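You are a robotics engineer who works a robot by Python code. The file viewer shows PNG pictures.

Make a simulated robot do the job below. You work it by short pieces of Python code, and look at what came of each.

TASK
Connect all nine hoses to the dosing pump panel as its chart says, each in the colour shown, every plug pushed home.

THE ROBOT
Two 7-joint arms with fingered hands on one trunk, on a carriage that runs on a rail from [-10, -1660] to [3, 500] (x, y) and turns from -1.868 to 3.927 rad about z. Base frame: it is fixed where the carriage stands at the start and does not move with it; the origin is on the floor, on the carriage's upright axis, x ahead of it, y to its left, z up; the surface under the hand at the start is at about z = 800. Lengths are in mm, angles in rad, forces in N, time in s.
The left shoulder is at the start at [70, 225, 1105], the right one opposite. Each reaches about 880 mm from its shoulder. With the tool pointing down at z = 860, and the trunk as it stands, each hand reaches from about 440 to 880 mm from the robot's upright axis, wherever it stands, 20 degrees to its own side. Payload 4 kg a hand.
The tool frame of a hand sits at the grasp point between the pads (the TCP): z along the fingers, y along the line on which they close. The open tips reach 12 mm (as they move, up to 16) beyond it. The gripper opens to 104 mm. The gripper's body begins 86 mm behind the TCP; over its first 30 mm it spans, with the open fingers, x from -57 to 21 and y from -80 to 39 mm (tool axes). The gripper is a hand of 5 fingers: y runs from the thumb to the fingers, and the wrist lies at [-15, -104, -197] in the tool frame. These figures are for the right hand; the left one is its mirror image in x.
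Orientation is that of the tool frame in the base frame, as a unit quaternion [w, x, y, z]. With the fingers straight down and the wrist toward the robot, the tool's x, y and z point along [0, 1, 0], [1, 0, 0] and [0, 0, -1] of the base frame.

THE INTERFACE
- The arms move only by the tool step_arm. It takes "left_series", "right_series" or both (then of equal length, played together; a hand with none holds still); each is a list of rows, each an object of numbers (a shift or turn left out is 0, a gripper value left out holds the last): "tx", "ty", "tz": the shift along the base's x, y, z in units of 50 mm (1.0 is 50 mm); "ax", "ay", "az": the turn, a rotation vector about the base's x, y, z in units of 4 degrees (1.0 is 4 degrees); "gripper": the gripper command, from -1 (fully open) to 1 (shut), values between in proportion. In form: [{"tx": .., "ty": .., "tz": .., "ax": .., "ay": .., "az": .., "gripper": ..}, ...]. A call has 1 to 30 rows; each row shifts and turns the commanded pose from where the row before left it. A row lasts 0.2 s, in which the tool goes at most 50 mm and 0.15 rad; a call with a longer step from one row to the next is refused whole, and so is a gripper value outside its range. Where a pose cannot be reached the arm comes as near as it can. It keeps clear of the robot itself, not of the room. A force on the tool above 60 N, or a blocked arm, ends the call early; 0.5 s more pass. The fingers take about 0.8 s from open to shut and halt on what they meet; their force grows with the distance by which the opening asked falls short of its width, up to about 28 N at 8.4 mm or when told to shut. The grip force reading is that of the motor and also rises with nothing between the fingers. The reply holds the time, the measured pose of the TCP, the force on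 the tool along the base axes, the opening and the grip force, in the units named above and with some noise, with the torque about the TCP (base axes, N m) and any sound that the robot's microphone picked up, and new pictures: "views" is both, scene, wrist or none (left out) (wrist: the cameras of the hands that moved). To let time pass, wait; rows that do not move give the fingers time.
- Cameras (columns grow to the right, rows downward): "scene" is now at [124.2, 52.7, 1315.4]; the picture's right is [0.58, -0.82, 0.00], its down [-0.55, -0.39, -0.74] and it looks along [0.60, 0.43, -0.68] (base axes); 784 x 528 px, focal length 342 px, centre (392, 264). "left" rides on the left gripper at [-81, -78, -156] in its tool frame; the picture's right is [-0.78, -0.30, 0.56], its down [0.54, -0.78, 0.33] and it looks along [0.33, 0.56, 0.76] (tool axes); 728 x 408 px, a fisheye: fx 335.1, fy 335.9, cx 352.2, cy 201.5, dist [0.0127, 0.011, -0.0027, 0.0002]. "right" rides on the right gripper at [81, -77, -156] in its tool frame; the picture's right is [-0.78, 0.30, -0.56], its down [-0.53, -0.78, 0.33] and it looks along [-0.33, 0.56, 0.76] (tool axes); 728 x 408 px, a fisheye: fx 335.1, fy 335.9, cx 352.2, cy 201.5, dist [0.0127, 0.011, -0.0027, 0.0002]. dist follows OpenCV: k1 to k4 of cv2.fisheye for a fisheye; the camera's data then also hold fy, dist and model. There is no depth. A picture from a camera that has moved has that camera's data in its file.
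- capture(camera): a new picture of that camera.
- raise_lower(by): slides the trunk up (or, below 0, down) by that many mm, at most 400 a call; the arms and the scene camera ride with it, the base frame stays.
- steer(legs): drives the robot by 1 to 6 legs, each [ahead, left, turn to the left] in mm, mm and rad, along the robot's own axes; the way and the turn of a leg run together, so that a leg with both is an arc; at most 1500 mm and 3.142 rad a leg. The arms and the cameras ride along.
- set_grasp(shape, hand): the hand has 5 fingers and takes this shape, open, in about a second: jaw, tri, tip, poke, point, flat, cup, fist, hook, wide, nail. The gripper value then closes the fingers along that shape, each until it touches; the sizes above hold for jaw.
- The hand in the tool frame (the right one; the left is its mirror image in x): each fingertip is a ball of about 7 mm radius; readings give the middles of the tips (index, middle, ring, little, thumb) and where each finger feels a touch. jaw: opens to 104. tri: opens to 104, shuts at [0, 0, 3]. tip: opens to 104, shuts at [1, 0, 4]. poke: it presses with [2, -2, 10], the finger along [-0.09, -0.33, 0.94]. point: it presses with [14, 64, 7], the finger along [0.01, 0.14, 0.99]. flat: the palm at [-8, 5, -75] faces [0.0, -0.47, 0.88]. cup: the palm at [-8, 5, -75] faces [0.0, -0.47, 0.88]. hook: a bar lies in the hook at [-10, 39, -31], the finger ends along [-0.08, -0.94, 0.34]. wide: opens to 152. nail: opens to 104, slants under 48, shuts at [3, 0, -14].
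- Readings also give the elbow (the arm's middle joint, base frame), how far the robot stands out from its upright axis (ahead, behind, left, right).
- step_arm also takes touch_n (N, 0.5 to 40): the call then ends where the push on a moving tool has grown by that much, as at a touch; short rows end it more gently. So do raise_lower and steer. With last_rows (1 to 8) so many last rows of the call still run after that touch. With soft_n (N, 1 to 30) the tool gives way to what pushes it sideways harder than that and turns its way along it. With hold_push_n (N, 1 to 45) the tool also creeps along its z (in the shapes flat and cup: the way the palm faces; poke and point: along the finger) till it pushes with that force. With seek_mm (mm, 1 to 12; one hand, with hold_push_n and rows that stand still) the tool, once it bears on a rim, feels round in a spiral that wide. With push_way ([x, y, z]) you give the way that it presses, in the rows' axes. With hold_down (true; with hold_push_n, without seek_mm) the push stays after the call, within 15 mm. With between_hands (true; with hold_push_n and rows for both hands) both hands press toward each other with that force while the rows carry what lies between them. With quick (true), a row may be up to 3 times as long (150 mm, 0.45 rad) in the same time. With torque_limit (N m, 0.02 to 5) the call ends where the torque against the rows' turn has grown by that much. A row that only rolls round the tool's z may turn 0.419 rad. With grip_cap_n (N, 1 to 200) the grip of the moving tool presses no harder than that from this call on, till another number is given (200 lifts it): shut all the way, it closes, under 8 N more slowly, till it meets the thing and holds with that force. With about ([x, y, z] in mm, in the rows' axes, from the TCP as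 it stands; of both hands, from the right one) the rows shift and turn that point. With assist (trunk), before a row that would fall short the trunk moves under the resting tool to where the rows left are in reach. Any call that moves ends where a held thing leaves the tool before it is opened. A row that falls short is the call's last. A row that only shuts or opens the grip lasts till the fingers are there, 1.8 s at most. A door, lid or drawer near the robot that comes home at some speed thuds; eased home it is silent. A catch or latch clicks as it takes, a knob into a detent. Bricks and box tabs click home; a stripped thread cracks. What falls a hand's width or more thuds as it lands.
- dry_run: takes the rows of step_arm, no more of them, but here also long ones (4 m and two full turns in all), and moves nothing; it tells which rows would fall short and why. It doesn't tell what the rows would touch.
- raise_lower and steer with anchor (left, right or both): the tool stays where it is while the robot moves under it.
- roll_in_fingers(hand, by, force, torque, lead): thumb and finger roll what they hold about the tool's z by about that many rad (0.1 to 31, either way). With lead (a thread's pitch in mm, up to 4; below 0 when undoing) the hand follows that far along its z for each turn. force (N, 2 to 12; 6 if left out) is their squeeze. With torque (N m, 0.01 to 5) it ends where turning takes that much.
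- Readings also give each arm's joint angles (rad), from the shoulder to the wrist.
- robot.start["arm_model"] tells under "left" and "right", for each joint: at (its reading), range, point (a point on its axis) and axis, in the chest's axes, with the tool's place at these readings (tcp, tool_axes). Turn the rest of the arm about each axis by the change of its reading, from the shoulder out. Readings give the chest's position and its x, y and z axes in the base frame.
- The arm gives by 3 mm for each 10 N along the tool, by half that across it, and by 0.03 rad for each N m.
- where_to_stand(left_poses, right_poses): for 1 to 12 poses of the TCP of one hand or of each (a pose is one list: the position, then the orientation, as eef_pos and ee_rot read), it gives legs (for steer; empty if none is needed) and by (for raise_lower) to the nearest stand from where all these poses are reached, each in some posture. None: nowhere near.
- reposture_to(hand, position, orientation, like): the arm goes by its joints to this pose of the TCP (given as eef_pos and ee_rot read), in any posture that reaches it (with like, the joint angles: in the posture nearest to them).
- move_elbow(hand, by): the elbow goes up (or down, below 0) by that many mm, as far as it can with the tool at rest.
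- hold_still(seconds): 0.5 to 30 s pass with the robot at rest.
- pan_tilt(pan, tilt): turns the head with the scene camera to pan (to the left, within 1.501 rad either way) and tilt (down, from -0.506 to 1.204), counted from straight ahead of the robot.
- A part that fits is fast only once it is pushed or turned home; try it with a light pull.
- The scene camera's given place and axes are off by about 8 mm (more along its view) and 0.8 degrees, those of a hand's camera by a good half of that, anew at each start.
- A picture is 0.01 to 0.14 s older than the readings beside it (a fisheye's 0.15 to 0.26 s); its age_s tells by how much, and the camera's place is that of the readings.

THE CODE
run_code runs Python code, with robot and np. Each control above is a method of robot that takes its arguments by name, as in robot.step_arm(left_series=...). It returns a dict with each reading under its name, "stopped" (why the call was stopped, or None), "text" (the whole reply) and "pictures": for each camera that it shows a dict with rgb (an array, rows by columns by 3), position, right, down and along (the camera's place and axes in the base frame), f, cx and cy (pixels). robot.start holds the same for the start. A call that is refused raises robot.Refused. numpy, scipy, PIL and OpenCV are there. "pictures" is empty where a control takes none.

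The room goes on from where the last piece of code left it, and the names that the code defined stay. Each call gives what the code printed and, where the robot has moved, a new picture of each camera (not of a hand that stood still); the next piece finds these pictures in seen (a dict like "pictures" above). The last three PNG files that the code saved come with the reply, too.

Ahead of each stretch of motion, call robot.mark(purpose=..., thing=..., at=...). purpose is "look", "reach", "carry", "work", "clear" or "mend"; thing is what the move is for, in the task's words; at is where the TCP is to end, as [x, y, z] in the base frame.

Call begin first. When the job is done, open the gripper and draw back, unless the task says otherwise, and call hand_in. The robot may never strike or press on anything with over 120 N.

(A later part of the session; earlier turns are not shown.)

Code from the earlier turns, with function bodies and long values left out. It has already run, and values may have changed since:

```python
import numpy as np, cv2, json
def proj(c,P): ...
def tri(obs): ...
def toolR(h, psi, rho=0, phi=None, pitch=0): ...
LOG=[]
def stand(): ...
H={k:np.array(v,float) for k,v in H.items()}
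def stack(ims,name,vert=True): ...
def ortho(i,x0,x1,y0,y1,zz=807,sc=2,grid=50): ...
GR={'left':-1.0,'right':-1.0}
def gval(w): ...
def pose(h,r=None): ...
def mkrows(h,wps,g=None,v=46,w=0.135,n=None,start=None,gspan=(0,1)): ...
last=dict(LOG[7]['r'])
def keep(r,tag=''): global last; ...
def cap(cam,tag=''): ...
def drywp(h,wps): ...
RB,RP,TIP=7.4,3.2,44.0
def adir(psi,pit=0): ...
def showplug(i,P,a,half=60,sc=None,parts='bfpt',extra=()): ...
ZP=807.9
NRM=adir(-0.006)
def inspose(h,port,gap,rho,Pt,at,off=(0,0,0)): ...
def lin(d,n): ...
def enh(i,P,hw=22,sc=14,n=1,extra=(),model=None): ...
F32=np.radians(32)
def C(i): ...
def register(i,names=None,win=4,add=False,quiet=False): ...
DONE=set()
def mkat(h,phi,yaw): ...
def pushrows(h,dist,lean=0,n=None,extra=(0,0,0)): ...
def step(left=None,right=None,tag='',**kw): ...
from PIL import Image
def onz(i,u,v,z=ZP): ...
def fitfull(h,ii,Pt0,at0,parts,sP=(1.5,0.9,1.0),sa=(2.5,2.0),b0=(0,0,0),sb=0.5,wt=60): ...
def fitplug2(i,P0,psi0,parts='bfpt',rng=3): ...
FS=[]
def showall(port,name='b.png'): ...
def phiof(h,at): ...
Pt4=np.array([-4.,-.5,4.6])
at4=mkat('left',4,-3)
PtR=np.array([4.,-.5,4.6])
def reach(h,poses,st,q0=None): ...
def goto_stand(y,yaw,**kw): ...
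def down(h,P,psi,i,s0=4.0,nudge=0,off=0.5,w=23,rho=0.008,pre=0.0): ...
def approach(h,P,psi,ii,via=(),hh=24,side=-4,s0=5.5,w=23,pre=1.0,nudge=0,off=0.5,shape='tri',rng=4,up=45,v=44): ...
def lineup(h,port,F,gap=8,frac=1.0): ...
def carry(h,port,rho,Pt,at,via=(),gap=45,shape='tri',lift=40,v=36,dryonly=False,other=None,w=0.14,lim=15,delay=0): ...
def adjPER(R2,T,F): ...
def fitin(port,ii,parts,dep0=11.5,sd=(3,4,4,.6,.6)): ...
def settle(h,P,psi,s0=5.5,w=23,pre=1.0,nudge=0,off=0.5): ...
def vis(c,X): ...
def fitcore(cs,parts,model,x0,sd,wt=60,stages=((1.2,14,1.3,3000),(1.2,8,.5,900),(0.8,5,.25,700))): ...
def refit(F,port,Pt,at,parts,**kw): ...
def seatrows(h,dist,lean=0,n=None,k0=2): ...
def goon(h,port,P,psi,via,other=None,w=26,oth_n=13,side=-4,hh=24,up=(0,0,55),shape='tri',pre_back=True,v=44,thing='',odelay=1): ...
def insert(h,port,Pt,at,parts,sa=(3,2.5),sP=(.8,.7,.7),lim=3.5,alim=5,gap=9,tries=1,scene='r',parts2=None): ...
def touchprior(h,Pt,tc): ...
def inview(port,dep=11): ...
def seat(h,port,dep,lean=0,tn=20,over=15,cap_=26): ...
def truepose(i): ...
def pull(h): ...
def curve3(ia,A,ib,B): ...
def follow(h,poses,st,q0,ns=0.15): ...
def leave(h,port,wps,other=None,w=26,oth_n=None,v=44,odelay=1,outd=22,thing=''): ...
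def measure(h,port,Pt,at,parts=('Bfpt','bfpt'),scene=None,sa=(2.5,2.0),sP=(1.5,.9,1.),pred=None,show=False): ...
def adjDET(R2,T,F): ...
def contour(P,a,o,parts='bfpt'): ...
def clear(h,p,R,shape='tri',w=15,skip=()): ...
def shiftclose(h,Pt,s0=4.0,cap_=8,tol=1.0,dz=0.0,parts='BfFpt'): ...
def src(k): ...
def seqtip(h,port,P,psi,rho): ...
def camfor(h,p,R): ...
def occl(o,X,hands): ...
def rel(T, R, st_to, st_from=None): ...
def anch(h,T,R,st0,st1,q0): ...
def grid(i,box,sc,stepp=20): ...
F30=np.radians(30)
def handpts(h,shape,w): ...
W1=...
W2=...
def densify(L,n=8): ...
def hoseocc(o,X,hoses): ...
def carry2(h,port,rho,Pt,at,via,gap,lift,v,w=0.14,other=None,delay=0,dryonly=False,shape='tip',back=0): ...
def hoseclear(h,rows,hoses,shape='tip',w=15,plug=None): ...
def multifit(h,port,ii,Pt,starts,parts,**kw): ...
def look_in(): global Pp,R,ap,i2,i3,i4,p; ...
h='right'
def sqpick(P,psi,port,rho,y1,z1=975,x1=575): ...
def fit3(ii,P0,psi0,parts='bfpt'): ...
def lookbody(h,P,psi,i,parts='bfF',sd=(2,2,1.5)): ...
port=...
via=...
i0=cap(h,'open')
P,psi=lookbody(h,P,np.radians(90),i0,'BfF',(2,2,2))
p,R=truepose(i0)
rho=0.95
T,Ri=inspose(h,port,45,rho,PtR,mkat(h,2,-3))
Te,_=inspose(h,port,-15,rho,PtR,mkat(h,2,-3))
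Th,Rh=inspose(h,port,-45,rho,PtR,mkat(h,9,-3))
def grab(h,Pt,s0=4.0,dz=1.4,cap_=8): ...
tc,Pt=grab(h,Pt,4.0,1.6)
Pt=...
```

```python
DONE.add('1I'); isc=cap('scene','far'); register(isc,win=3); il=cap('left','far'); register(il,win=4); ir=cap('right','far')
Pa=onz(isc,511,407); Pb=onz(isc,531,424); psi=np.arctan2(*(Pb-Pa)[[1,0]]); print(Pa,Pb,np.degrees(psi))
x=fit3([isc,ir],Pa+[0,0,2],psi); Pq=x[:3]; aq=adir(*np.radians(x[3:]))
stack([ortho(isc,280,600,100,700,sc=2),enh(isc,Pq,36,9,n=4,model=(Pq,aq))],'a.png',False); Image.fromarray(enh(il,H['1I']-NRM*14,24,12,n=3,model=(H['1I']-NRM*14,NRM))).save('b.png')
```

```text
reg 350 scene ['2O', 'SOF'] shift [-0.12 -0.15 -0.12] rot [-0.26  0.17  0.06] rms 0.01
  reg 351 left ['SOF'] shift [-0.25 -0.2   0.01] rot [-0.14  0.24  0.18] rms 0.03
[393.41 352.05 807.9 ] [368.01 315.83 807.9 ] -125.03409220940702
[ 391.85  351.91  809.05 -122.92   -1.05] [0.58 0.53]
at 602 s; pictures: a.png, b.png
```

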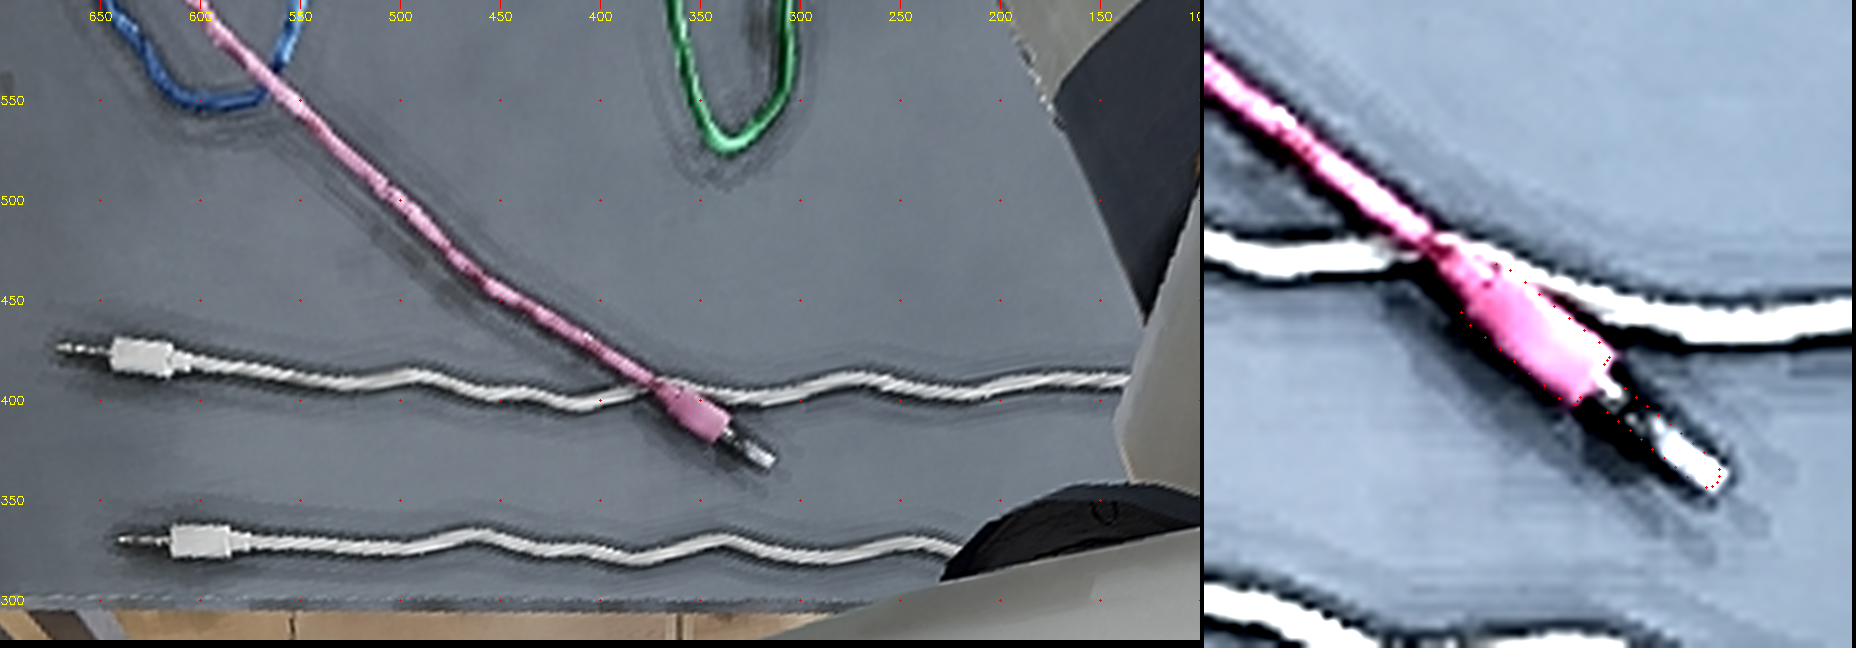

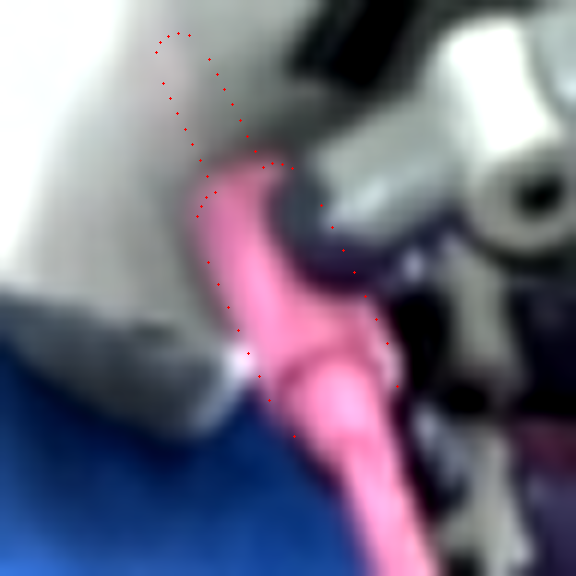

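```python
Ppk,pspk=np.array([392,352,ZP]),np.radians(-123); hl='left'
P3,ps3,sc_=fitplug2(322,np.array([407,57,ZP]),np.radians(-90),'bfpt',3); print(P3,np.degrees(ps3),sc_)
P4,ps4,sc_=fitplug2(322,np.array([322,28,ZP]),np.radians(-90),'bfpt',3); print(P4,np.degrees(ps4),sc_)
def sqL(P,psi,port,rho,y1): return [(P+[0,10,70],toolR(hl,psi,0.1,np.radians(12))),(P+[0,4,4],toolR(hl,psi)),(P+[25,25,65],toolR(hl,psi+.15,0.15,pitch=0.12)),(np.array([540,y1,1000.]),toolR(hl,-0.5,rho*.85,pitch=0.22)),inspose(hl,port,45,rho,Pt4,at4),inspose(hl,port,-45,rho,Pt4,mkat(hl,10,0))]
F34=np.radians(33)
sqS=[(Ppk+[0,10,80],toolR(hl,pspk,0.1,F34)),(Ppk+[0,4,4],toolR(hl,pspk,0,F34)),(np.array([480,420,860.]),toolR(hl,-1.1,0.2,F34)),(np.array([600,490,860.]),toolR(hl,-0.2,0.3,F34)),(np.array([711,525,853.]),toolR(hl,0.1,0.3,F30)),(np.array([768,525,853.]),toolR(hl,0.14,0.3,np.radians(37)))]
q0=[1.1,0.6,-1.4,1.9,0.7,-1.7,2.3]
for z in (1290,):
  for st in ((60,-0.2),(60,-0.35),(130,-0.2),(130,-0.35),(130,-0.5),(200,-0.2),(200,-0.35),(200,-0.5)):
    print(z,st,*[follow(hl,s_,(*st,z),q0)[0] for s_ in (sqL(P3,ps3,'C',.75,260),sqS,sqL(P4,ps4,'B',.15,300))])
for rho in (0.4,0.55,0.7,0.85):
    Th,Rh=inspose(hl,'C',-30,rho,Pt4,mkat(hl,9,0)); print(rho,{k:v for k,v in clear(hl,Th,Rh,'tri',20).items() if v[0]<25})
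```

```text
[408.21  57.35 807.9 ] -91.83288508149629 0.6148073593023767
[322.46  27.3  807.9 ] -90.5209724576557 0.6427784737068774
1290 (60, -0.2) [0.33 0.36 0.33 0.43 0.46] [ 0.   -1.78 -0.45 -0.67 -0.92] [ 0.23  0.24  0.02 -0.1   0.  ]
1290 (60, -0.35) [0.24 0.27 0.23 0.43 0.46] [ 0.68  0.62 -0.17 -0.58 -0.78] [ 0.16  0.16  0.02 -0.05  0.06]
1290 (130, -0.2) [0.45 0.39 0.27 0.38 0.46] [ 0.54 -0.27 -0.82 -0.96  0.27] [ 0.34  0.32 -0.03 -0.02  0.11]
1290 (130, -0.35) [0.36 0.37 0.27 0.42 0.45] [ 0.53  0.19 -0.78 -0.84  0.3 ] [ 0.31  0.3  -0.03 -0.01  0.17]
1290 (130, -0.5) [0.27 0.28 0.19 0.39 0.49] [ 0.52  0.47 -0.24 -0.48 -0.66] [ 0.23  0.22 -0.05 -0.02  0.26]
1290 (200, -0.2) [0.42 0.36 0.2  0.29 0.45] [0.48 0.43 0.45 0.61 0.62] [ 0.3   0.29 -0.01  0.    0.06]
1290 (200, -0.35) [0.37 0.32 0.15 0.28 0.44] [ 0.41 -0.14 -0.78 -0.67  0.3 ] [0.28 0.27 0.   0.   0.1 ]
1290 (200, -0.5) [0.34 0.3  0.14 0.33 0.46] [ 0.4   0.19 -0.72 -0.92  0.23] [0.27 0.26 0.   0.   0.18]
0.4 {'panel': (2.0, 0), 'F': (21.0, 5), 'D': (19.0, 10)}
0.55 {'panel': (2.0, 0), 'F': (19.0, 5), 'D': (21.0, 10)}
0.7 {'panel': (2.0, 0), 'F': (18.0, 5), 'D': (23.0, 10)}
0.85 {'panel': (2.0, 0), 'F': (16.0, 6), 'A': (18.0, 3)}
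at 602 s; pictures: none, as the robot has not moved
```

```python
st2=(175,-0.24)
Rp=rel(np.array([450,-215,1085.]),toolR('right',1.15,0,phi=F32),st2); Lp=rel(np.array([440,110,1050.]),toolR('left',np.radians(-88),0.1,np.radians(25)),st2); print(Rp[0],Lp[0])
r=leave(h,'1I',[Rp],other=[Lp],w=25,thing='pink hose plug in PUMP 1 IN')
if r is not None and not r['stopped']:
    h='left'; THING='white hose plug to MANIFOLD C'; port='C'; PHI=np.radians(4)
    robot.mark(purpose="reach",thing="right plug of the third white hose",at=[408.,61.,812.])
    goto_stand(*st2); keep(robot.set_grasp(shape='tri',hand='left')); GR['left']=-1.0; keep(robot.pan_tilt(pan=0.35,tilt=0.85),'pt')
    isc=len(LOG)-1; register(isc,win=4); il=cap('left','far'); register(il,win=6); print(pose('left')[0],pose('right')[0],last['left_joint angles'])
```

```text
[ 595.39  507.96 1085.  ] [ 370.73  743.03 1050.  ]
  rows 20 ['n/a'] near: {'panel': (-0.0, 0, 0)}
every row is in reach
left t 607.3 p [371.3, 743.7, 1051.0] F [-0.4, -0.3, 0.6] T [0.02, 0.0, 0.01] w 25.4 gf 0.2 q [ 1.11  0.7  -1.33  2.36  0.63 -1.56  1.97] elb [81.9, 1023.0, 1173.6] stop: None
    ["left joints allow a turn about the tool's z of: [1.222, -1.222]", "right joints allow a turn about the tool's z of: [2.094, -0.349]"]
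right t 607.3 p [593.9, 511.0, 1083.1] F [1.3, -0.3, 0.1] T [0.0, 0.0, 0.02] w 24.4 gf 0.1 q [ 0.73  1.33 -0.79  2.1   1.12 -0.83  1.17] elb [391.4, 78.9, 1229.3] stop: None
    ["left joints allow a turn about the tool's z of: [1.222, -1.222]", "right joints allow a turn about the tool's z of: [2.094, -0.349]"]
stand [0.7, 179.3, -0.242] [2.0, 174.9, 1290.7] None
  reg 354 scene ['1O', '2O', 'B', 'C'] shift [ 0.09 -0.24  0.03] rot [0.08 0.29 0.08] rms 0.06
  reg 355 left ['1O', '2O', 'B', 'C', 'SOF'] shift [0.55 0.18 0.64] rot [ 0.88 -0.12  0.43] rms 0.12
[ 439.8  116.3 1050.8] [ 449.1 -206.3 1085.2] [1.11, 0.7, -1.325, 2.36, 0.632, -1.56, 1.965]
at 612 s; pictures: scene, right, left
```

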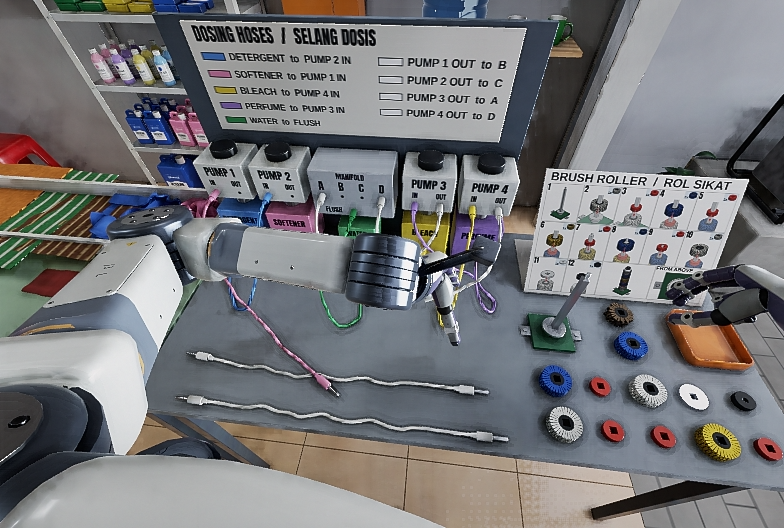

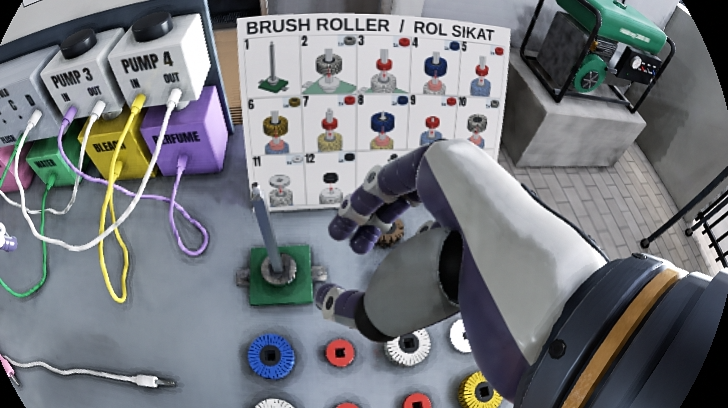

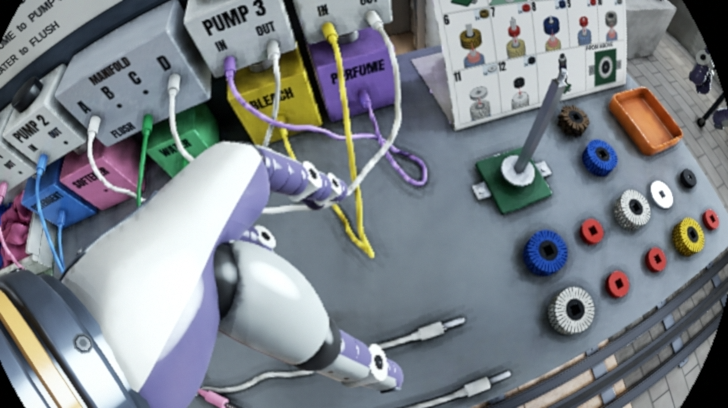

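```python
out=approach(h,P3,ps3,[isc,il],up=60,off=0.3,s0=4.2)
P,psi,Pt=out; print('s',Pt@mkat(h,4,0))
rho=0.75; via=[(np.array([420,125,890.]),toolR(h,-1.3,0.2,pitch=0.15),45),(np.array([480,265,975.]),toolR(h,-0.6,0.55,pitch=0.22),55),(np.array([600,320,1000.]),toolR(h,-0.08,0.72,pitch=0.1),40)]
sideR=(np.array([480,30,1060.]),toolR('right',1.08,0,phi=F32))
carry(h,port,rho,Pt4,mkat(h,2,-2),via=via,lift=25,gap=45,dryonly=True,v=40,other=[sideR],delay=8)
T,Ri=inspose(h,port,10,rho,Pt4,at4); X=[H[port]-NRM*d for d in (0,10,20,30,40,53,66)]; c_=camfor('right',*sideR)
print(proj(c_,H[port]),occl(c_['position'],X,[(h,T,Ri,'tri',15)]),hoseocc(c_['position'],X,[W2,np.array([H['D'],H['D']-NRM*42])]),occl(C(isc)['position'],X,[(h,T,Ri,'tri',15)]))
p,R=pose(h); T,Ri=inspose(h,port,45,rho,Pt4,at4); rows=mkrows(h,[(p+[0,0,25],R,21)]+via+[(T,Ri),(T+NRM*75,Ri)],v=42); print(hoseclear(h,rows,[W1,W2],'tri',plug=(Pt4,at4)))
Te,_=inspose(h,port,-15,rho,Pt4,mkat(h,2,-3)); Th,Rh=inspose(h,port,-45,rho,Pt4,mkat(h,9,-3)); drywp(h,[(v_[0],v_[1]) for v_ in via]+[(T,Ri),(Te,Ri),(Th,Rh)])
```

```text
far fit [408.63  56.69 807.9 ] -91.84766662783709 0.7435176962199614
  far fit [408.01  57.71 807.9 ] -91.41545568912952 0.5938152726708346
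  rows 8 ['every row is in reach'] near: {}
left t 615.2 p [404.5, 61.7, 836.3] F [0.2, 0.1, -1.0] T [0.02, -0.03, -0.03] w 23.8 gf 0.0 q [ 0.92  0.29 -1.75  1.87  0.23 -1.6   1.96] elb [395.5, 393.0, 1087.2] stop: None
    ["left joints allow a turn about the tool's z of: [4.538, -1.222]"]
  plug [408.14  57.41 807.9 ] psi -91.2 sc 0.49 in tool [-1.91  3.12 28.18] bias [ 0.6  -0.35 -0.43]
left t 616.3 p [407.4, 61.4, 814.4] F [-1.1, 0.7, 0.2] T [-0.03, -0.02, -0.03] w 23.9 gf 0.1 q [ 0.9   0.29 -1.77  1.81  0.22 -1.55  1.97] elb [392.1, 394.7, 1081.2] stop: None
    ["left joints allow a turn about the tool's z of: [4.712, -1.396]"]
left t 617.8 p [408.0, 61.7, 813.4] F [0.4, 0.0, 2.2] T [0.0, -0.02, -0.01] w 24.3 gf 0.1 q [ 0.9   0.29 -1.77  1.81  0.21 -1.54  1.97] elb [392.1, 394.4, 1080.3] stop: stopped in row 5 (left hand): the force on the tool changed by as much as was asked; the commanded pose now lies on the row's line, as far along as the tool got
    ['left_touch: [-, [13.6, 15.9, 12.3], -, -, -]', "left joints allow a turn about the tool's z of: [4.712, -1.396]", "stopped in row 5 (left hand): the force on the tool changed by as much as was asked; the commanded pose now lies on the row's line, as far along as the tool got"]
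  plug [407.64  57.95 807.9 ] psi -91.0 sc 0.51 in tool [-3.68  0.06  5.6 ] bias [-0.3   0.32 -0.17]
s 4.0605904713946686
  at home: {'panel': (2.0, 2)}
['every row is in reach']
  rows 16 ['every row is in reach'] near: {}
['every row is in reach']
[ 95.18 105.48] [23, 16, 10, 3, -4, -1, 7] [28, 28, 29, 30, 32, 33, 35] [5, 1, 0, 2, -1, 2, 7]
[[190 181 166 151 137 126 121 119 115 106  93  78  61  38  27  25  26  28]
 [110  99  87  77  66  62  61  59  51  48  44  43  42  38  34  30  30  35]]
['every row is in reach']
at 618 s; pictures: scene, left, a.png
```

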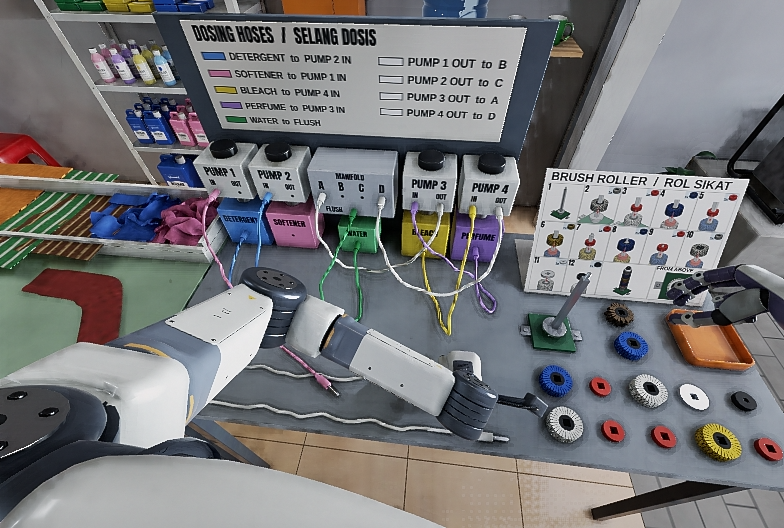

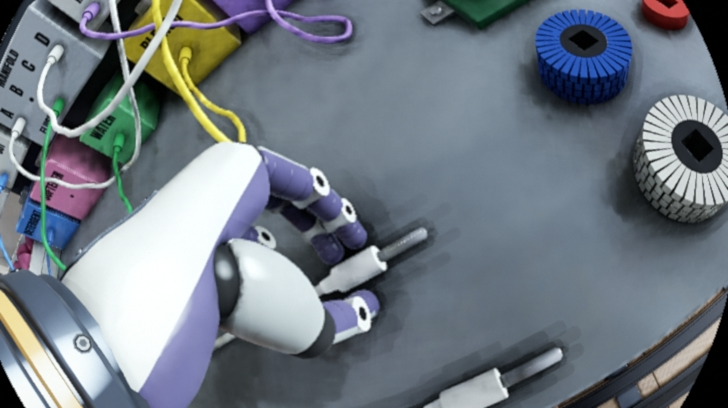

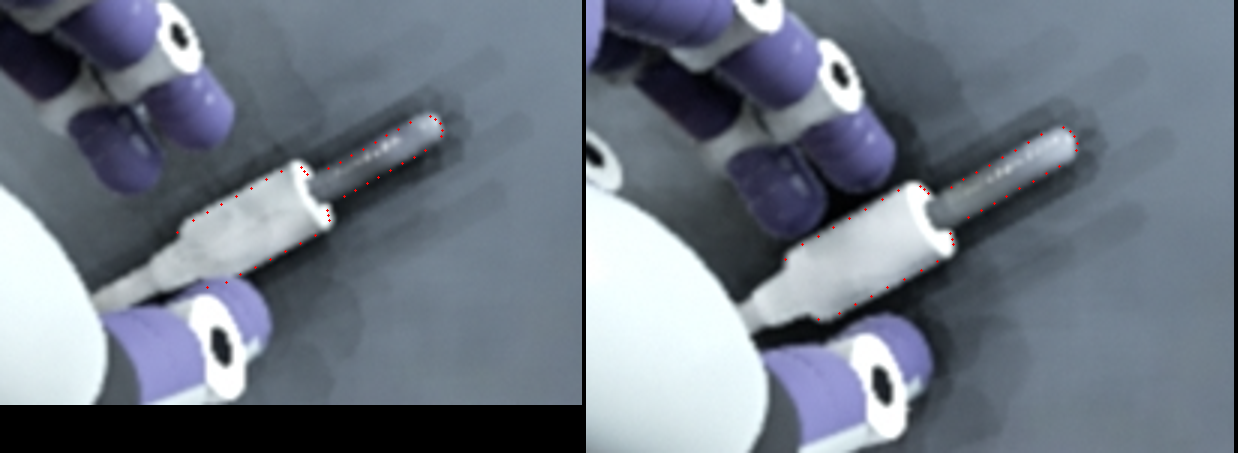

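```python
via=[(np.array([435,110,895.]),toolR(h,-1.25,0.2,pitch=0.17),45),(np.array([490,262,980.]),toolR(h,-0.6,0.55,pitch=0.22),55),(np.array([600,320,1000.]),toolR(h,-0.08,0.72,pitch=0.1),40)]
rows=carry2(h,port,rho,Pt4,mkat(h,2,-2),via,45,25,40,other=[sideR],delay=8,dryonly=True,shape='tri'); print(hoseclear(h,rows,[W2],'tri',plug=(Pt4,at4)))
tc,Pt=grab(h,Pt,4.0,1.3); print(tc)
dep=None; FS.clear()
try:
    assert tc and tc[0] and tc[1] and tc[4] and abs(Pt[0])<5.2
    Pt=touchprior(h,Pt,tc)+[0,0,0.7]; at=mkat(h,2.5,-2)
    r=carry(h,port,rho,Pt,at,via=via,lift=25,gap=45,v=40,other=[sideR],delay=8)
    if not r['stopped']:
        dep,F=insert(h,port,Pt,at,('BfFpt','bfpt'),parts2=('bfpt','bfpt'),scene=None,sa=(3.5,3))
        if dep and dep>9.5:
            sn=seat(h,port,dep,lean=6,cap_=24)
            if sn: pf=pull(h)
finally: showall(port)
```

```text
at entry {} home {'panel': (1.0, 0), 'F': (14.0, 6)}
['every row is in reach']
  rows 16 ['every row is in reach'] near: {}
['every row is in reach']
[[110  98  83  71  55  47  48  47  42  43  42  41  41  38  35  33]]
left t 619.1 p [407.5, 61.1, 813.0] F [0.1, -0.1, 2.1] T [0.02, -0.08, 0.0] w 13.1 gf 8.2 q [ 0.9   0.29 -1.77  1.8   0.21 -1.54  1.97] elb [392.1, 394.4, 1080.3] stop: None
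    ['left_touch: [[-8.9, 7.1, 5.0], [10.5, 7.8, 6.8], -, -, [-0.6, -8.0, 3.7]]', "left joints allow a turn about the tool's z of: [4.712, -1.396]"]
  fit [-3.55 -1.86  4.96  4.04 -0.87 -0.01 -0.    0.01] sc [0.48]
[[-8.9, 7.1, 5.0], [10.5, 7.8, 6.8], None, None, [-0.6, -8.0, 3.7]]
left t 622.9 p [678.4, 325.7, 997.6] F [0.3, -0.3, -1.2] T [0.02, 0.0, -0.04] w 12.3 gf 8.0 q [ 1.07  0.83 -0.99  1.35  1.28 -1.6   2.26] elb [391.9, 559.6, 1183.2] stop: None
    ['left_touch: [[-9.2, 7.3, 4.1], [8.7, 7.0, 4.1], -, -, [-0.4, -7.7, 2.9]]', "left joints allow a turn about the tool's z of: [1.571, -1.222]", "right joints allow a turn about the tool's z of: [1.396, -1.222]"]
right t 622.9 p [480.6, 29.4, 1060.0] F [0.7, 0.0, 0.0] T [-0.03, 0.01, 0.0] w 24.4 gf 0.1 q [ 0.83  0.61 -1.02  2.23  0.44 -1.47  1.7 ] elb [188.1, -284.6, 1101.6] stop: None
    ['left_touch: [[-9.2, 7.3, 4.1], [8.7, 7.0, 4.1], -, -, [-0.4, -7.7, 2.9]]', "left joints allow a turn about the tool's z of: [1.571, -1.222]", "right joints allow a turn about the tool's z of: [1.396, -1.222]"]
  reg 359 left ['B', 'C'] shift [-1.57 -0.3   0.12] rot [-0.29 -0.3   0.05] rms 0.02
  fit [-3.59 -1.16  5.32 -3.22 -2.05  0.29 -0.31 -0.19] sc [0.34 0.52]
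  t 622.9 tip-hole [-45.43   2.97   1.97] axis err deg [3.78 4.34]
left t 624.8 p [715.7, 324.5, 997.8] F [-0.1, -0.4, -0.3] T [0.01, -0.02, -0.02] w 11.9 gf 7.9 q [ 1.18  0.67 -1.01  1.    1.28 -1.67  2.03] elb [422.8, 511.5, 1192.8] stop: None
    ['left_touch: [[-9.5, 5.9, 4.0], [9.1, 7.1, 4.6], -, -, [0.0, -8.4, 3.1]]', "left joints allow a turn about the tool's z of: [2.967, -0.524]"]
  no holes in 361
  pred-cam [-1.14 -0.71  1.48] read-cam [ 0.31 -2.07  0.54]
  fit [-3.68 -1.47  5.6  -4.57 -1.55 -0.77 -0.82  0.44] sc [0.39 0.55]
  t 624.8 tip-hole [-8.57  0.44 -0.67] axis err deg [1.22 0.46]
left t 627.8 p [736.6, 325.4, 998.5] F [-2.0, -0.1, -1.2] T [0.02, 0.0, -0.03] w 9.7 gf 7.9 q [ 1.24  0.59 -1.02  0.8   1.25 -1.67  1.91] elb [435.5, 481.9, 1205.0] stop: stopped in row 9 (left hand): the force on the tool changed by as much as was asked; the commanded pose now lies on the row's line, as far along as the tool got
    ['left_touch: [[-9.0, 5.9, 5.2], [8.5, 5.4, 5.1], -, -, [-1.3, -7.8, 5.3]]', "left joints allow a turn about the tool's z of: [2.618, -0.349]", "stopped in row 9 (left hand): the force on the tool changed by as much as was asked; the commanded pose now lies on the row's line, as far along as the tool got"]
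  depth 12.2
left t 629.8 p [756.4, 327.8, 999.2] F [-10.3, 2.9, 1.3] T [-0.03, -0.11, 0.22] w 8.2 gf 24.1 q [ 1.24  0.58 -1.01  0.8   1.21 -1.6   1.98] elb [435.0, 479.1, 1202.0] stop: stopped in row 7 (left hand): the force on the tool changed by as much as was asked; the commanded pose now lies on the row's line, as far along as the tool got
    ['left_touch: [[-8.1, 5.4, 5.4], [12.1, 6.0, 5.0], -, -, [4.6, -6.3, 4.0]]', "left joints allow a turn about the tool's z of: [2.618, -0.349]", "stopped in row 7 (left hand): the force on the tool changed by as much as was asked; the commanded pose now lies on the row's line, as far along as the tool got"]
  no snap
at 630 s; pictures: scene, right, left, b.png
```

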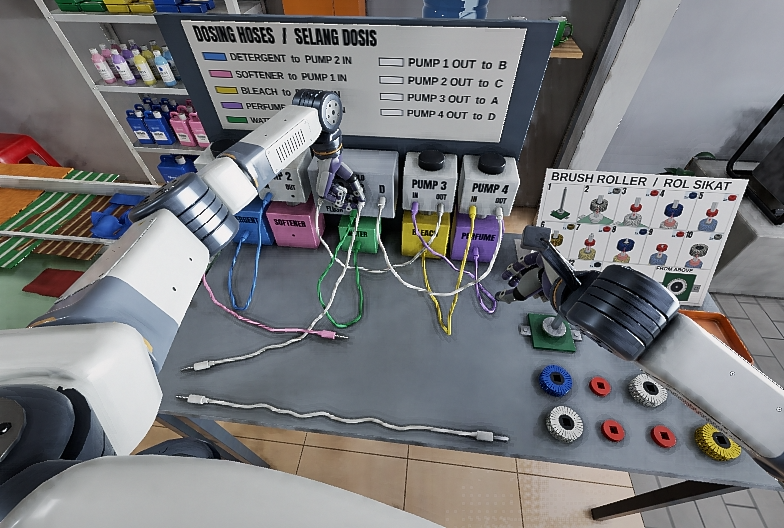

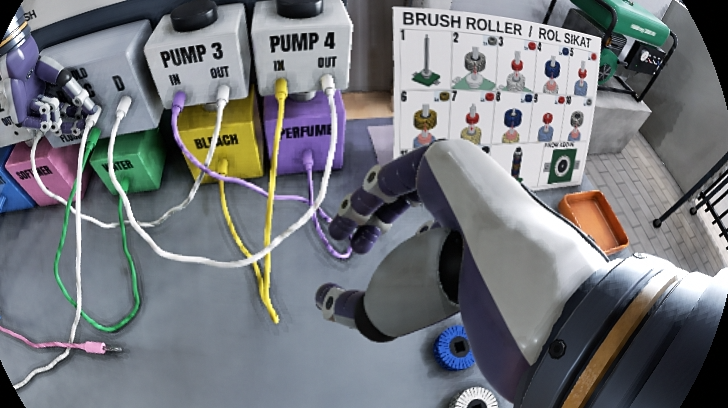

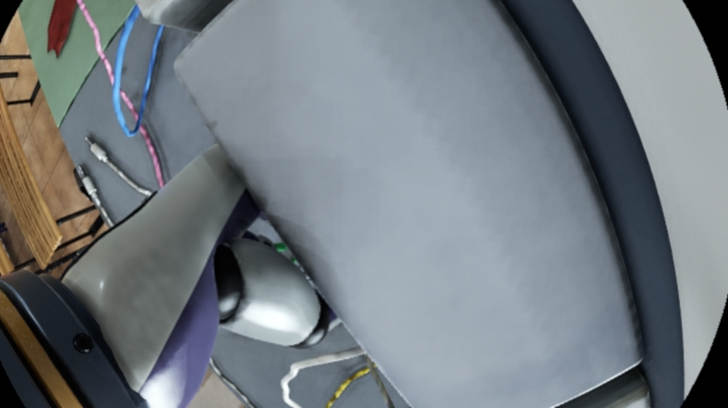

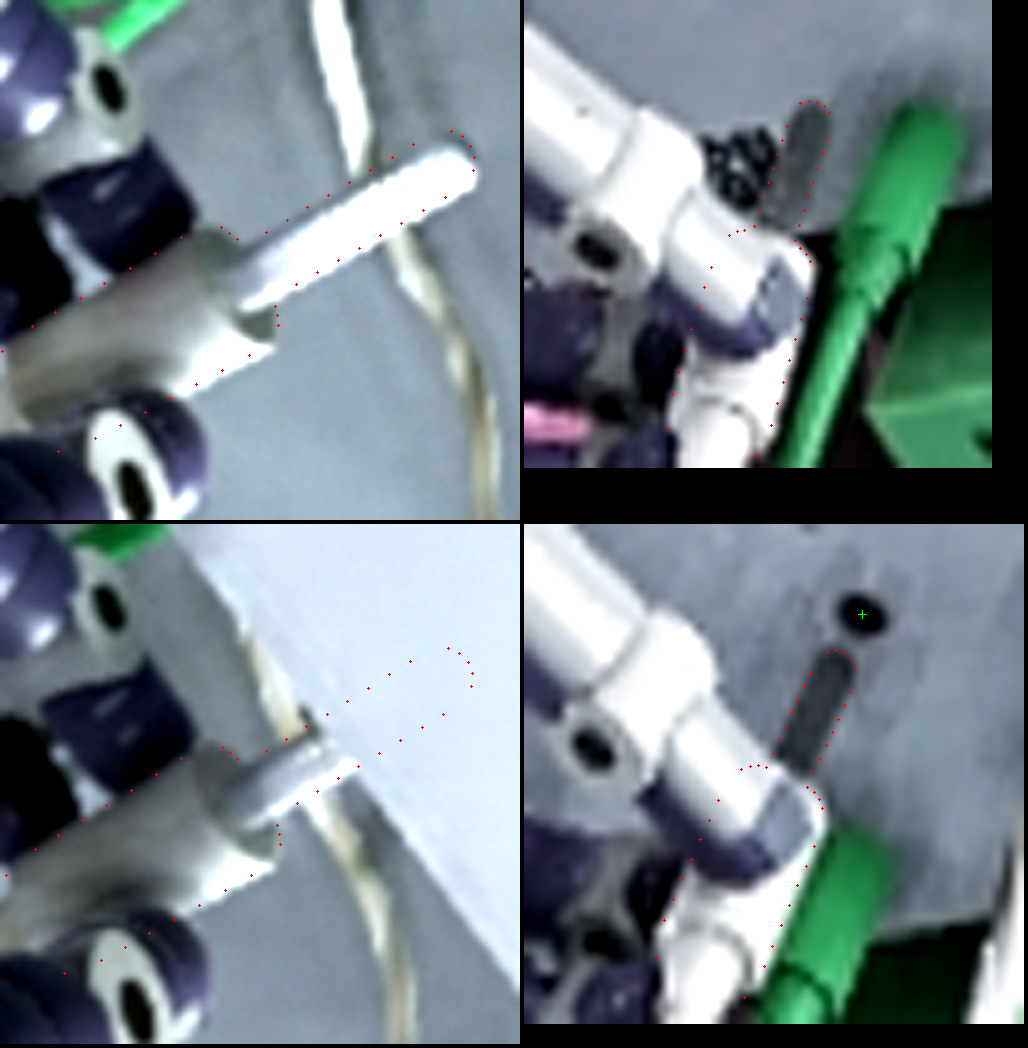

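```python
inview(port,30); p,R=pose(h); print(R@mkat(h,0,0),last['left_fingertips'],{k:v for k,v in clear(h,p,R,'tri',13).items() if v[0]<25})
print(fitin(port,[len(LOG)-2],['r'],dep0=27,sd=(2.5,1.5,1.5,.3,.3)))
```

```text
[ 1.    0.05 -0.  ] [[-8.1, 8.6, 3.0], [12.4, 10.0, 2.4], [24.9, -3.6, -64.4], [36.0, -5.5, -71.4], [4.9, -10.4, 1.6]] {'panel': (-2.0, 4), 'F': (21.0, 0), 'A': (20.0, 3)}
  in port: depth,tilt y,z,off [27.13  1.19  0.71 -0.09 -0.05] [0.68]
(array([753.68, 320.66, 995.16]), array([1.  , 0.01, 0.01]), array([27.13,  1.19,  0.71, -0.09, -0.05]))
at 630 s; pictures: a.png
```

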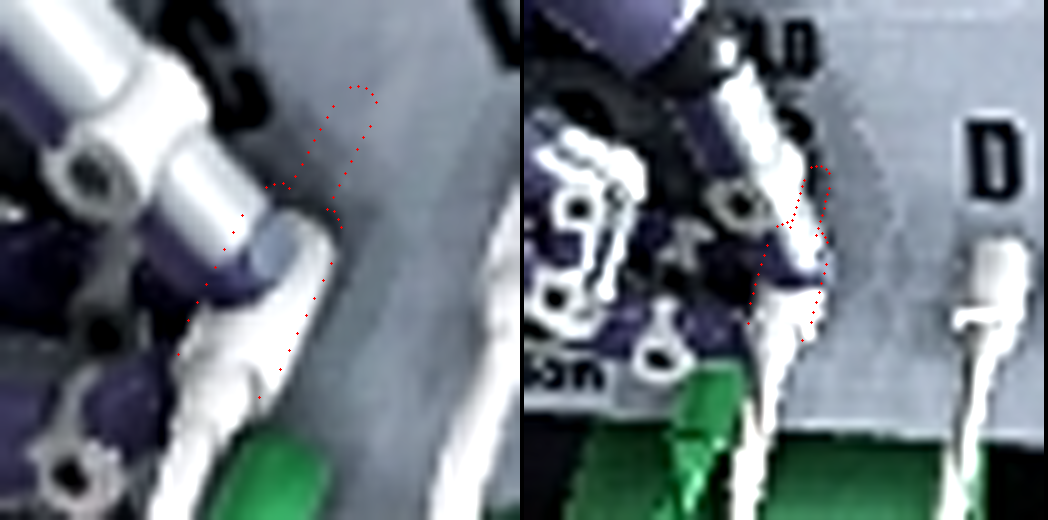

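```python
def regrip(h,port,dep,rho,phi=8,s=5.5,w=20,yaw=0.0,bias=(0,0,0)):
    sg=1 if h=='right' else -1; Rn=toolR(h,-0.006+yaw,rho,np.radians(phi)); Tn=H[port]-NRM*(TIP-dep)-Rn@np.array([sg*s,-0.7,3.9])+bias
    robot.mark(purpose="work",thing=THING.replace(' to ',' into '),at=[float(v) for v in Tn+NRM*(30-dep)])
    f=max(0,-last[h+'_ft_force'][0]); step(**{h:[dict(gripper=gval(w),tx=-(f*0.5+3)/50),{}]})
    r=step(**{h:mkrows(h,[(Tn,Rn)],v=6,w=0.06)}); d=Tn-pose(h)[0]
    r=step(**{h:(lin(d,1) if np.linalg.norm(d)>1.6 else [])+[dict(gripper=1.0)]},grip_cap_n=8); tc=r[h+'_touch']; print(Tn,tc)
    ok=bool(tc and tc[0] and tc[4]) and 2.0<(tc[0][2]+tc[4][2])/2<5.2
    if ok:
        n=30-dep+15; r=step(**{h:pushrows(h,n,0,n=int(np.ceil(n/3.8)))},touch_n=19,grip_cap_n=24); sn='snap' in r['text']; print('snap',sn)
        if sn: pull(h)
        return sn
sn=regrip(h,port,27.1,0.62); inview(port,30)
```

```text
left t 630.8 p [750.6, 325.5, 997.8] F [0.6, 0.1, -0.1] T [-0.02, 0.02, -0.04] w 20.6 gf 0.0 q [ 1.22  0.61 -1.    0.87  1.21 -1.6   2.  ] elb [431.1, 489.8, 1199.5] stop: None
    ["left joints allow a turn about the tool's z of: [2.793, -0.349]"]
left t 632.3 p [748.5, 324.7, 999.5] F [0.1, 0.7, -0.3] T [-0.04, -0.01, -0.03] w 20.6 gf 0.0 q [ 1.19  0.66 -1.05  1.07  1.09 -1.58  2.2 ] elb [424.6, 502.7, 1194.1] stop: None
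    ["left joints allow a turn about the tool's z of: [1.571, -0.698]"]
left t 633.5 p [747.6, 322.7, 997.5] F [0.1, 0.5, 0.1] T [0.03, 0.0, -0.02] w 11.9 gf 8.1 q [ 1.18  0.65 -1.05  1.07  1.09 -1.58  2.2 ] elb [421.4, 503.5, 1193.8] stop: None
    ['left_touch: [[-8.8, 8.4, 4.3], [9.4, 7.4, 3.1], -, -, [0.7, -6.4, 3.4]]', "left joints allow a turn about the tool's z of: [1.571, -0.698]"]
[747.67 323.51 997.53] [[-8.8, 8.4, 4.3], [9.4, 7.4, 3.1], None, None, [0.7, -6.4, 3.4]]
left t 635.0 p [756.4, 323.2, 997.3] F [-17.8, 0.7, 0.0] T [-0.01, 0.08, 0.05] w 10.0 gf 24.2 q [ 1.21  0.61 -1.05  0.97  1.08 -1.57  2.15] elb [428.3, 488.4, 1197.0] stop: None
    ['left_touch: [[-7.3, 7.3, 3.2], [9.3, 8.8, 3.1], -, -, [3.4, -6.5, 2.3]]', "left joints allow a turn about the tool's z of: [1.571, -0.524]", 'heard: snap']
snap True
left t 636.3 p [754.3, 321.7, 997.9] F [6.6, -0.6, -0.6] T [0.0, -0.02, 0.0] w 9.7 gf 24.0 q [ 1.19  0.64 -1.04  1.04  1.07 -1.58  2.19] elb [427.3, 499.8, 1195.0] stop: None
    ['left_mean force: [5.53, 0.15, 0.06]', 'left_touch: [[-7.8, 7.7, 3.8], [8.9, 9.0, 3.0], -, -, [1.2, -7.8, 1.6]]', 'right_mean force: [-0.22, 0.03, 0.04]', "left joints allow a turn about the tool's z of: [1.571, -0.698]"]
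  pull force 5.5
at 636 s; pictures: scene, right, left, a.png
```

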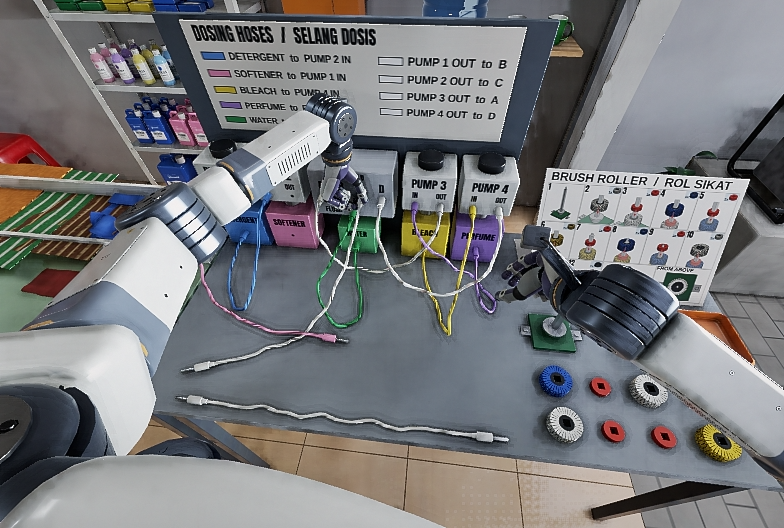

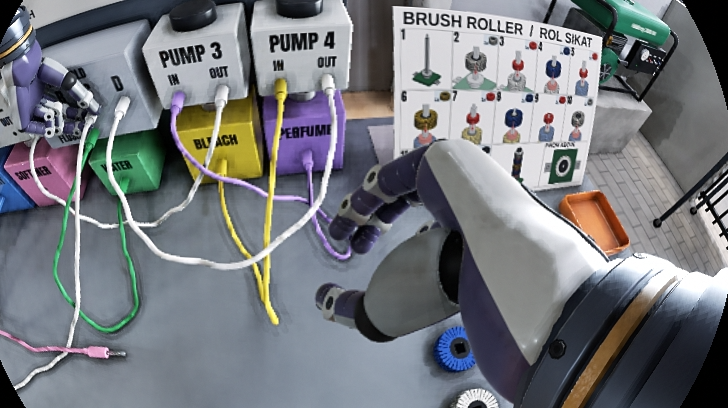

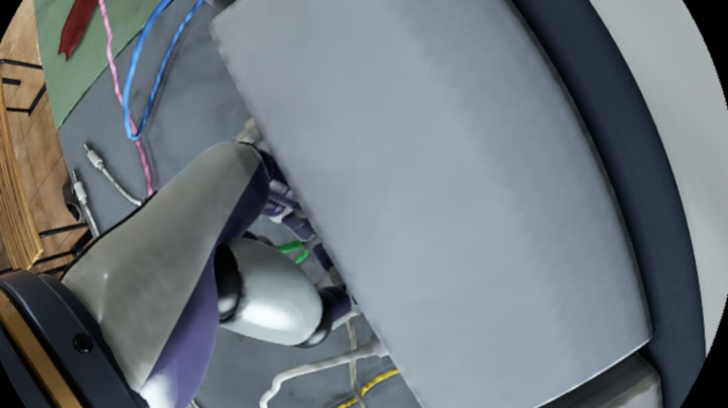

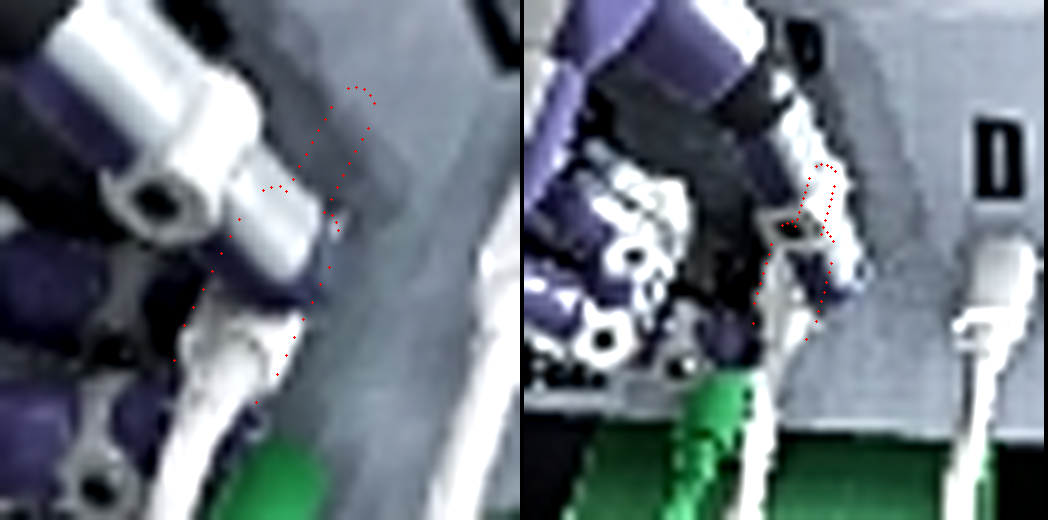

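```python
DONE.add('C'); isc=cap('scene','far'); register(isc,win=3); ir=cap('right','far'); register(ir,win=4); il=cap('left','far')
Pa,rs=tri([(C(isc),329,338.5),(C(ir),98,352)]); Pb,rs2=tri([(C(isc),348,341),(C(ir),126,354)]); print(Pa,Pb,rs,rs2)
d=Pb-Pa; x=fit3([isc,ir],Pa,np.arctan2(d[1],d[0])); Pq=x[:3]; aq=adir(*np.radians(x[3:]))
stack([enh(isc,Pq,40,8,n=3,model=(Pq,aq)),enh(ir,Pq,50,6,n=3,model=(Pq,aq))],'a.png',False)
stack([grid(isc,(170,180,400,400),4),grid(ir,(0,90,180,400),3)],'b.png',False)
```

```text
reg 367 scene ['2O', 'SOF'] shift [-0.01 -0.09  0.03] rot [-0.06  0.14 -0.03] rms 0.07
  reg 368 right ['2O'] shift [-0.06  0.25  0.35] rot [ 0.12 -0.4   0.07] rms 0.03
[492.7  363.19 809.82] [492.87 319.5  803.65] [array([-0.3, -0.6]), array([0.7, 0.9])] [array([-0., -0.]), array([0.1, 0.1])]
[494.43 364.   809.59 -92.27  -5.19] [0.69 0.57]
at 636 s; pictures: a.png, b.png
```

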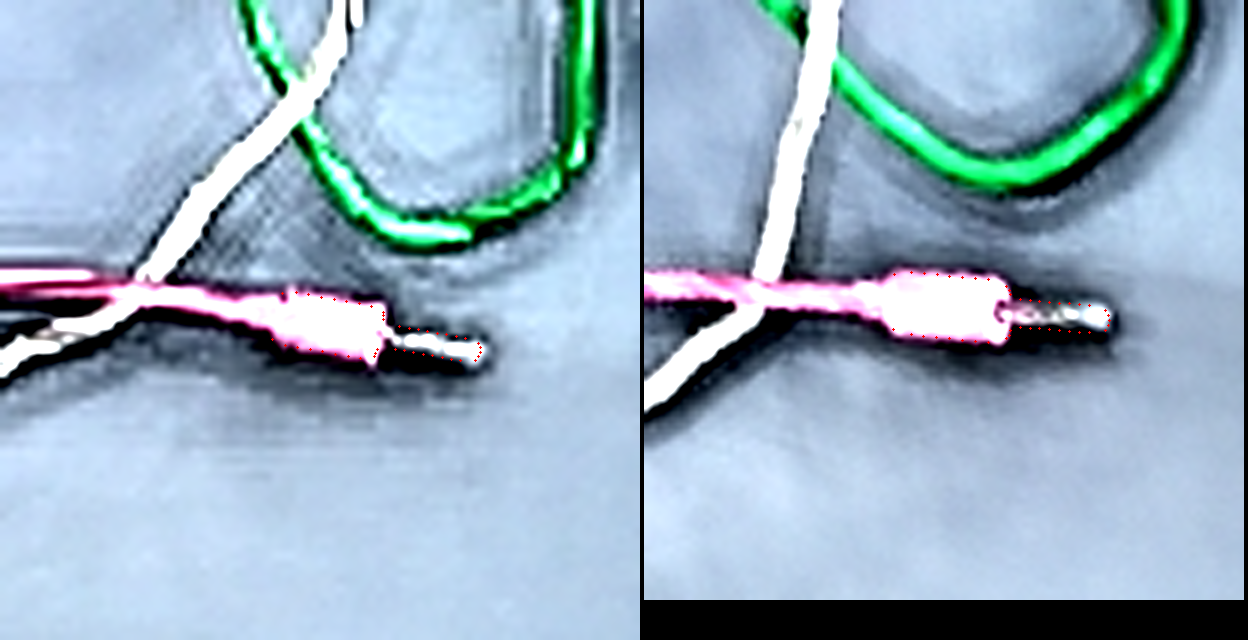

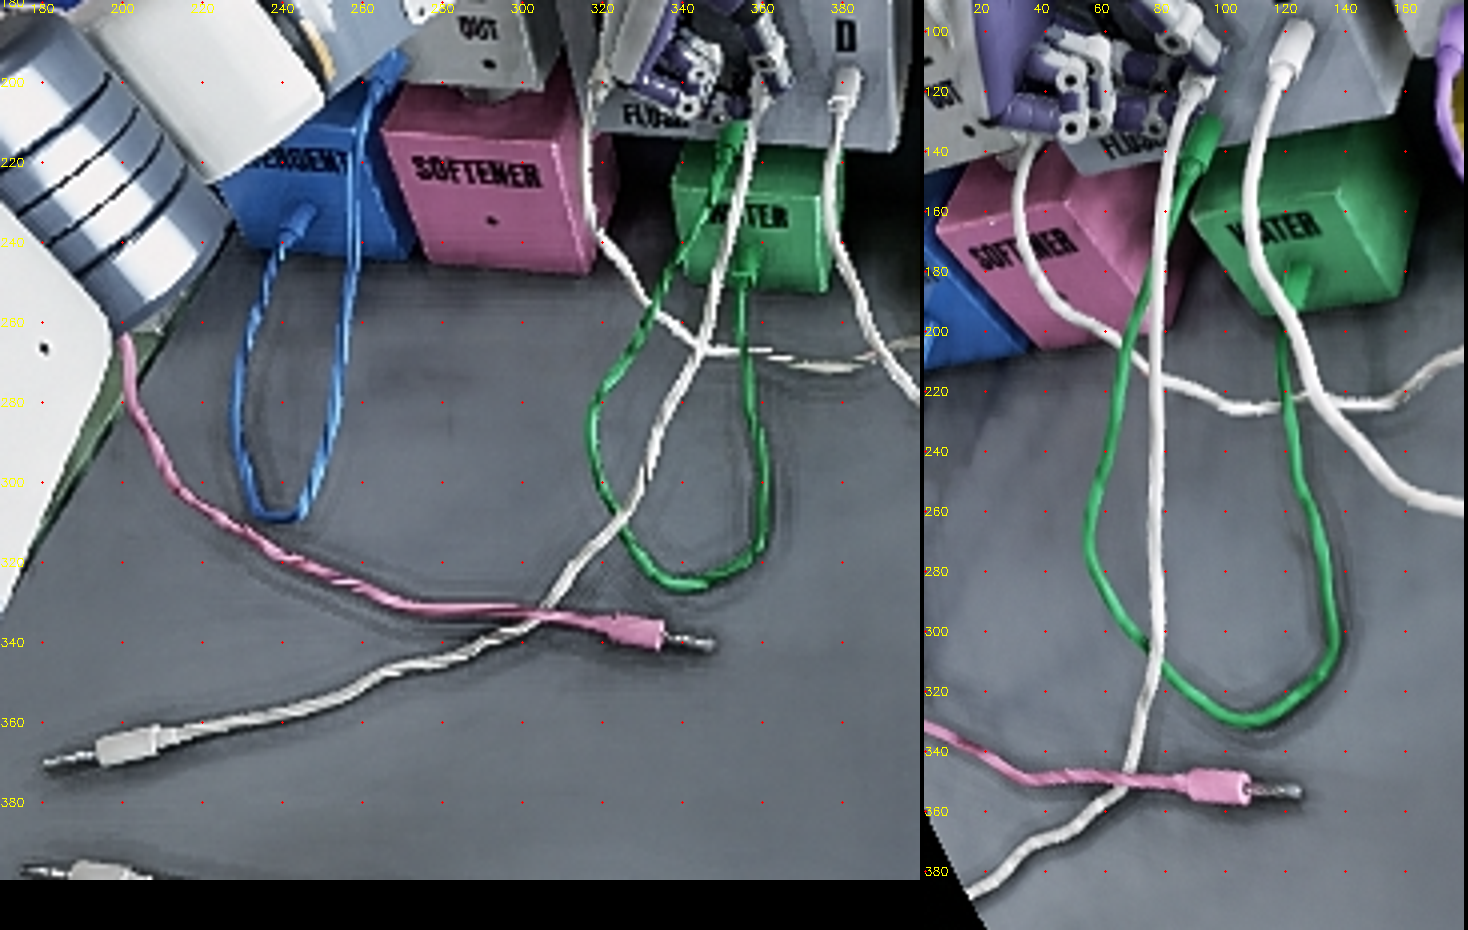

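```python
W3=curve3(isc,[(359,206),(355,230),(349,255),(340,275),(331,297),(322,312),(310,326),(303,335),(290,340)],ir,[(89,120),(82,145),(78,180),(77,220),(77,260),(78,300),(73,325),(69,347),(60,360),(45,369)]); print(W3.round())
GRN=curve3(isc,[(350,222),(344,240),(333,258),(321,275),(317,290),(322,305),(332,322),(342,326),(358,318),(361,300),(357,275),(355,255)],ir,[(89,147),(79,172),(69,205),(62,240),(55,270),(66,296),(85,317),(107,329),(132,314),(136,298),(128,255),(120,205)]); print(GRN.round())
k0=[k for k in range(len(LOG)) if LOG[k]['cam']=='scene' and abs(LOG[k]['r']['time']-602.2)<0.3][-1]
BL=curve3(isc,[(263,203),(258,220),(257,250),(255,275),(251,295),(244,308),(233,305),(228,285),(232,262),(240,243)],k0,[(436,210),(437,235),(436,260),(431,290),(421,311),(410,323),(396,321),(386,303),(386,275),(391,250)]); print(BL.round())
```

```text
[[739. 322. 994.]
 [676. 321. 977.]
 [628. 329. 945.]
 [599. 348. 907.]
 [563. 365. 871.]
 [535. 383. 849.]
 [512. 410. 821.]
 [488. 420. 820.]
 [461. 436. 843.]]
[[730. 346. 951.]
 [672. 349. 946.]
 [637. 370. 921.]
 [606. 395. 894.]
 [577. 401. 874.]
 [551. 386. 853.]
 [533. 365. 812.]
 [577. 361. 722.]
 [542. 303. 825.]
 [595. 305. 823.]
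 [666. 328. 829.]
 [719. 341. 846.]]
[[730. 551. 992.]
 [675. 543. 988.]
 [619. 537. 948.]
 [579. 538. 908.]
 [553. 552. 865.]
 [536. 573. 833.]
 [557. 618. 809.]
 [604. 646. 825.]
 [665. 656. 842.]
 [727. 657. 849.]]
at 636 s; pictures: none, as the robot has not moved
```

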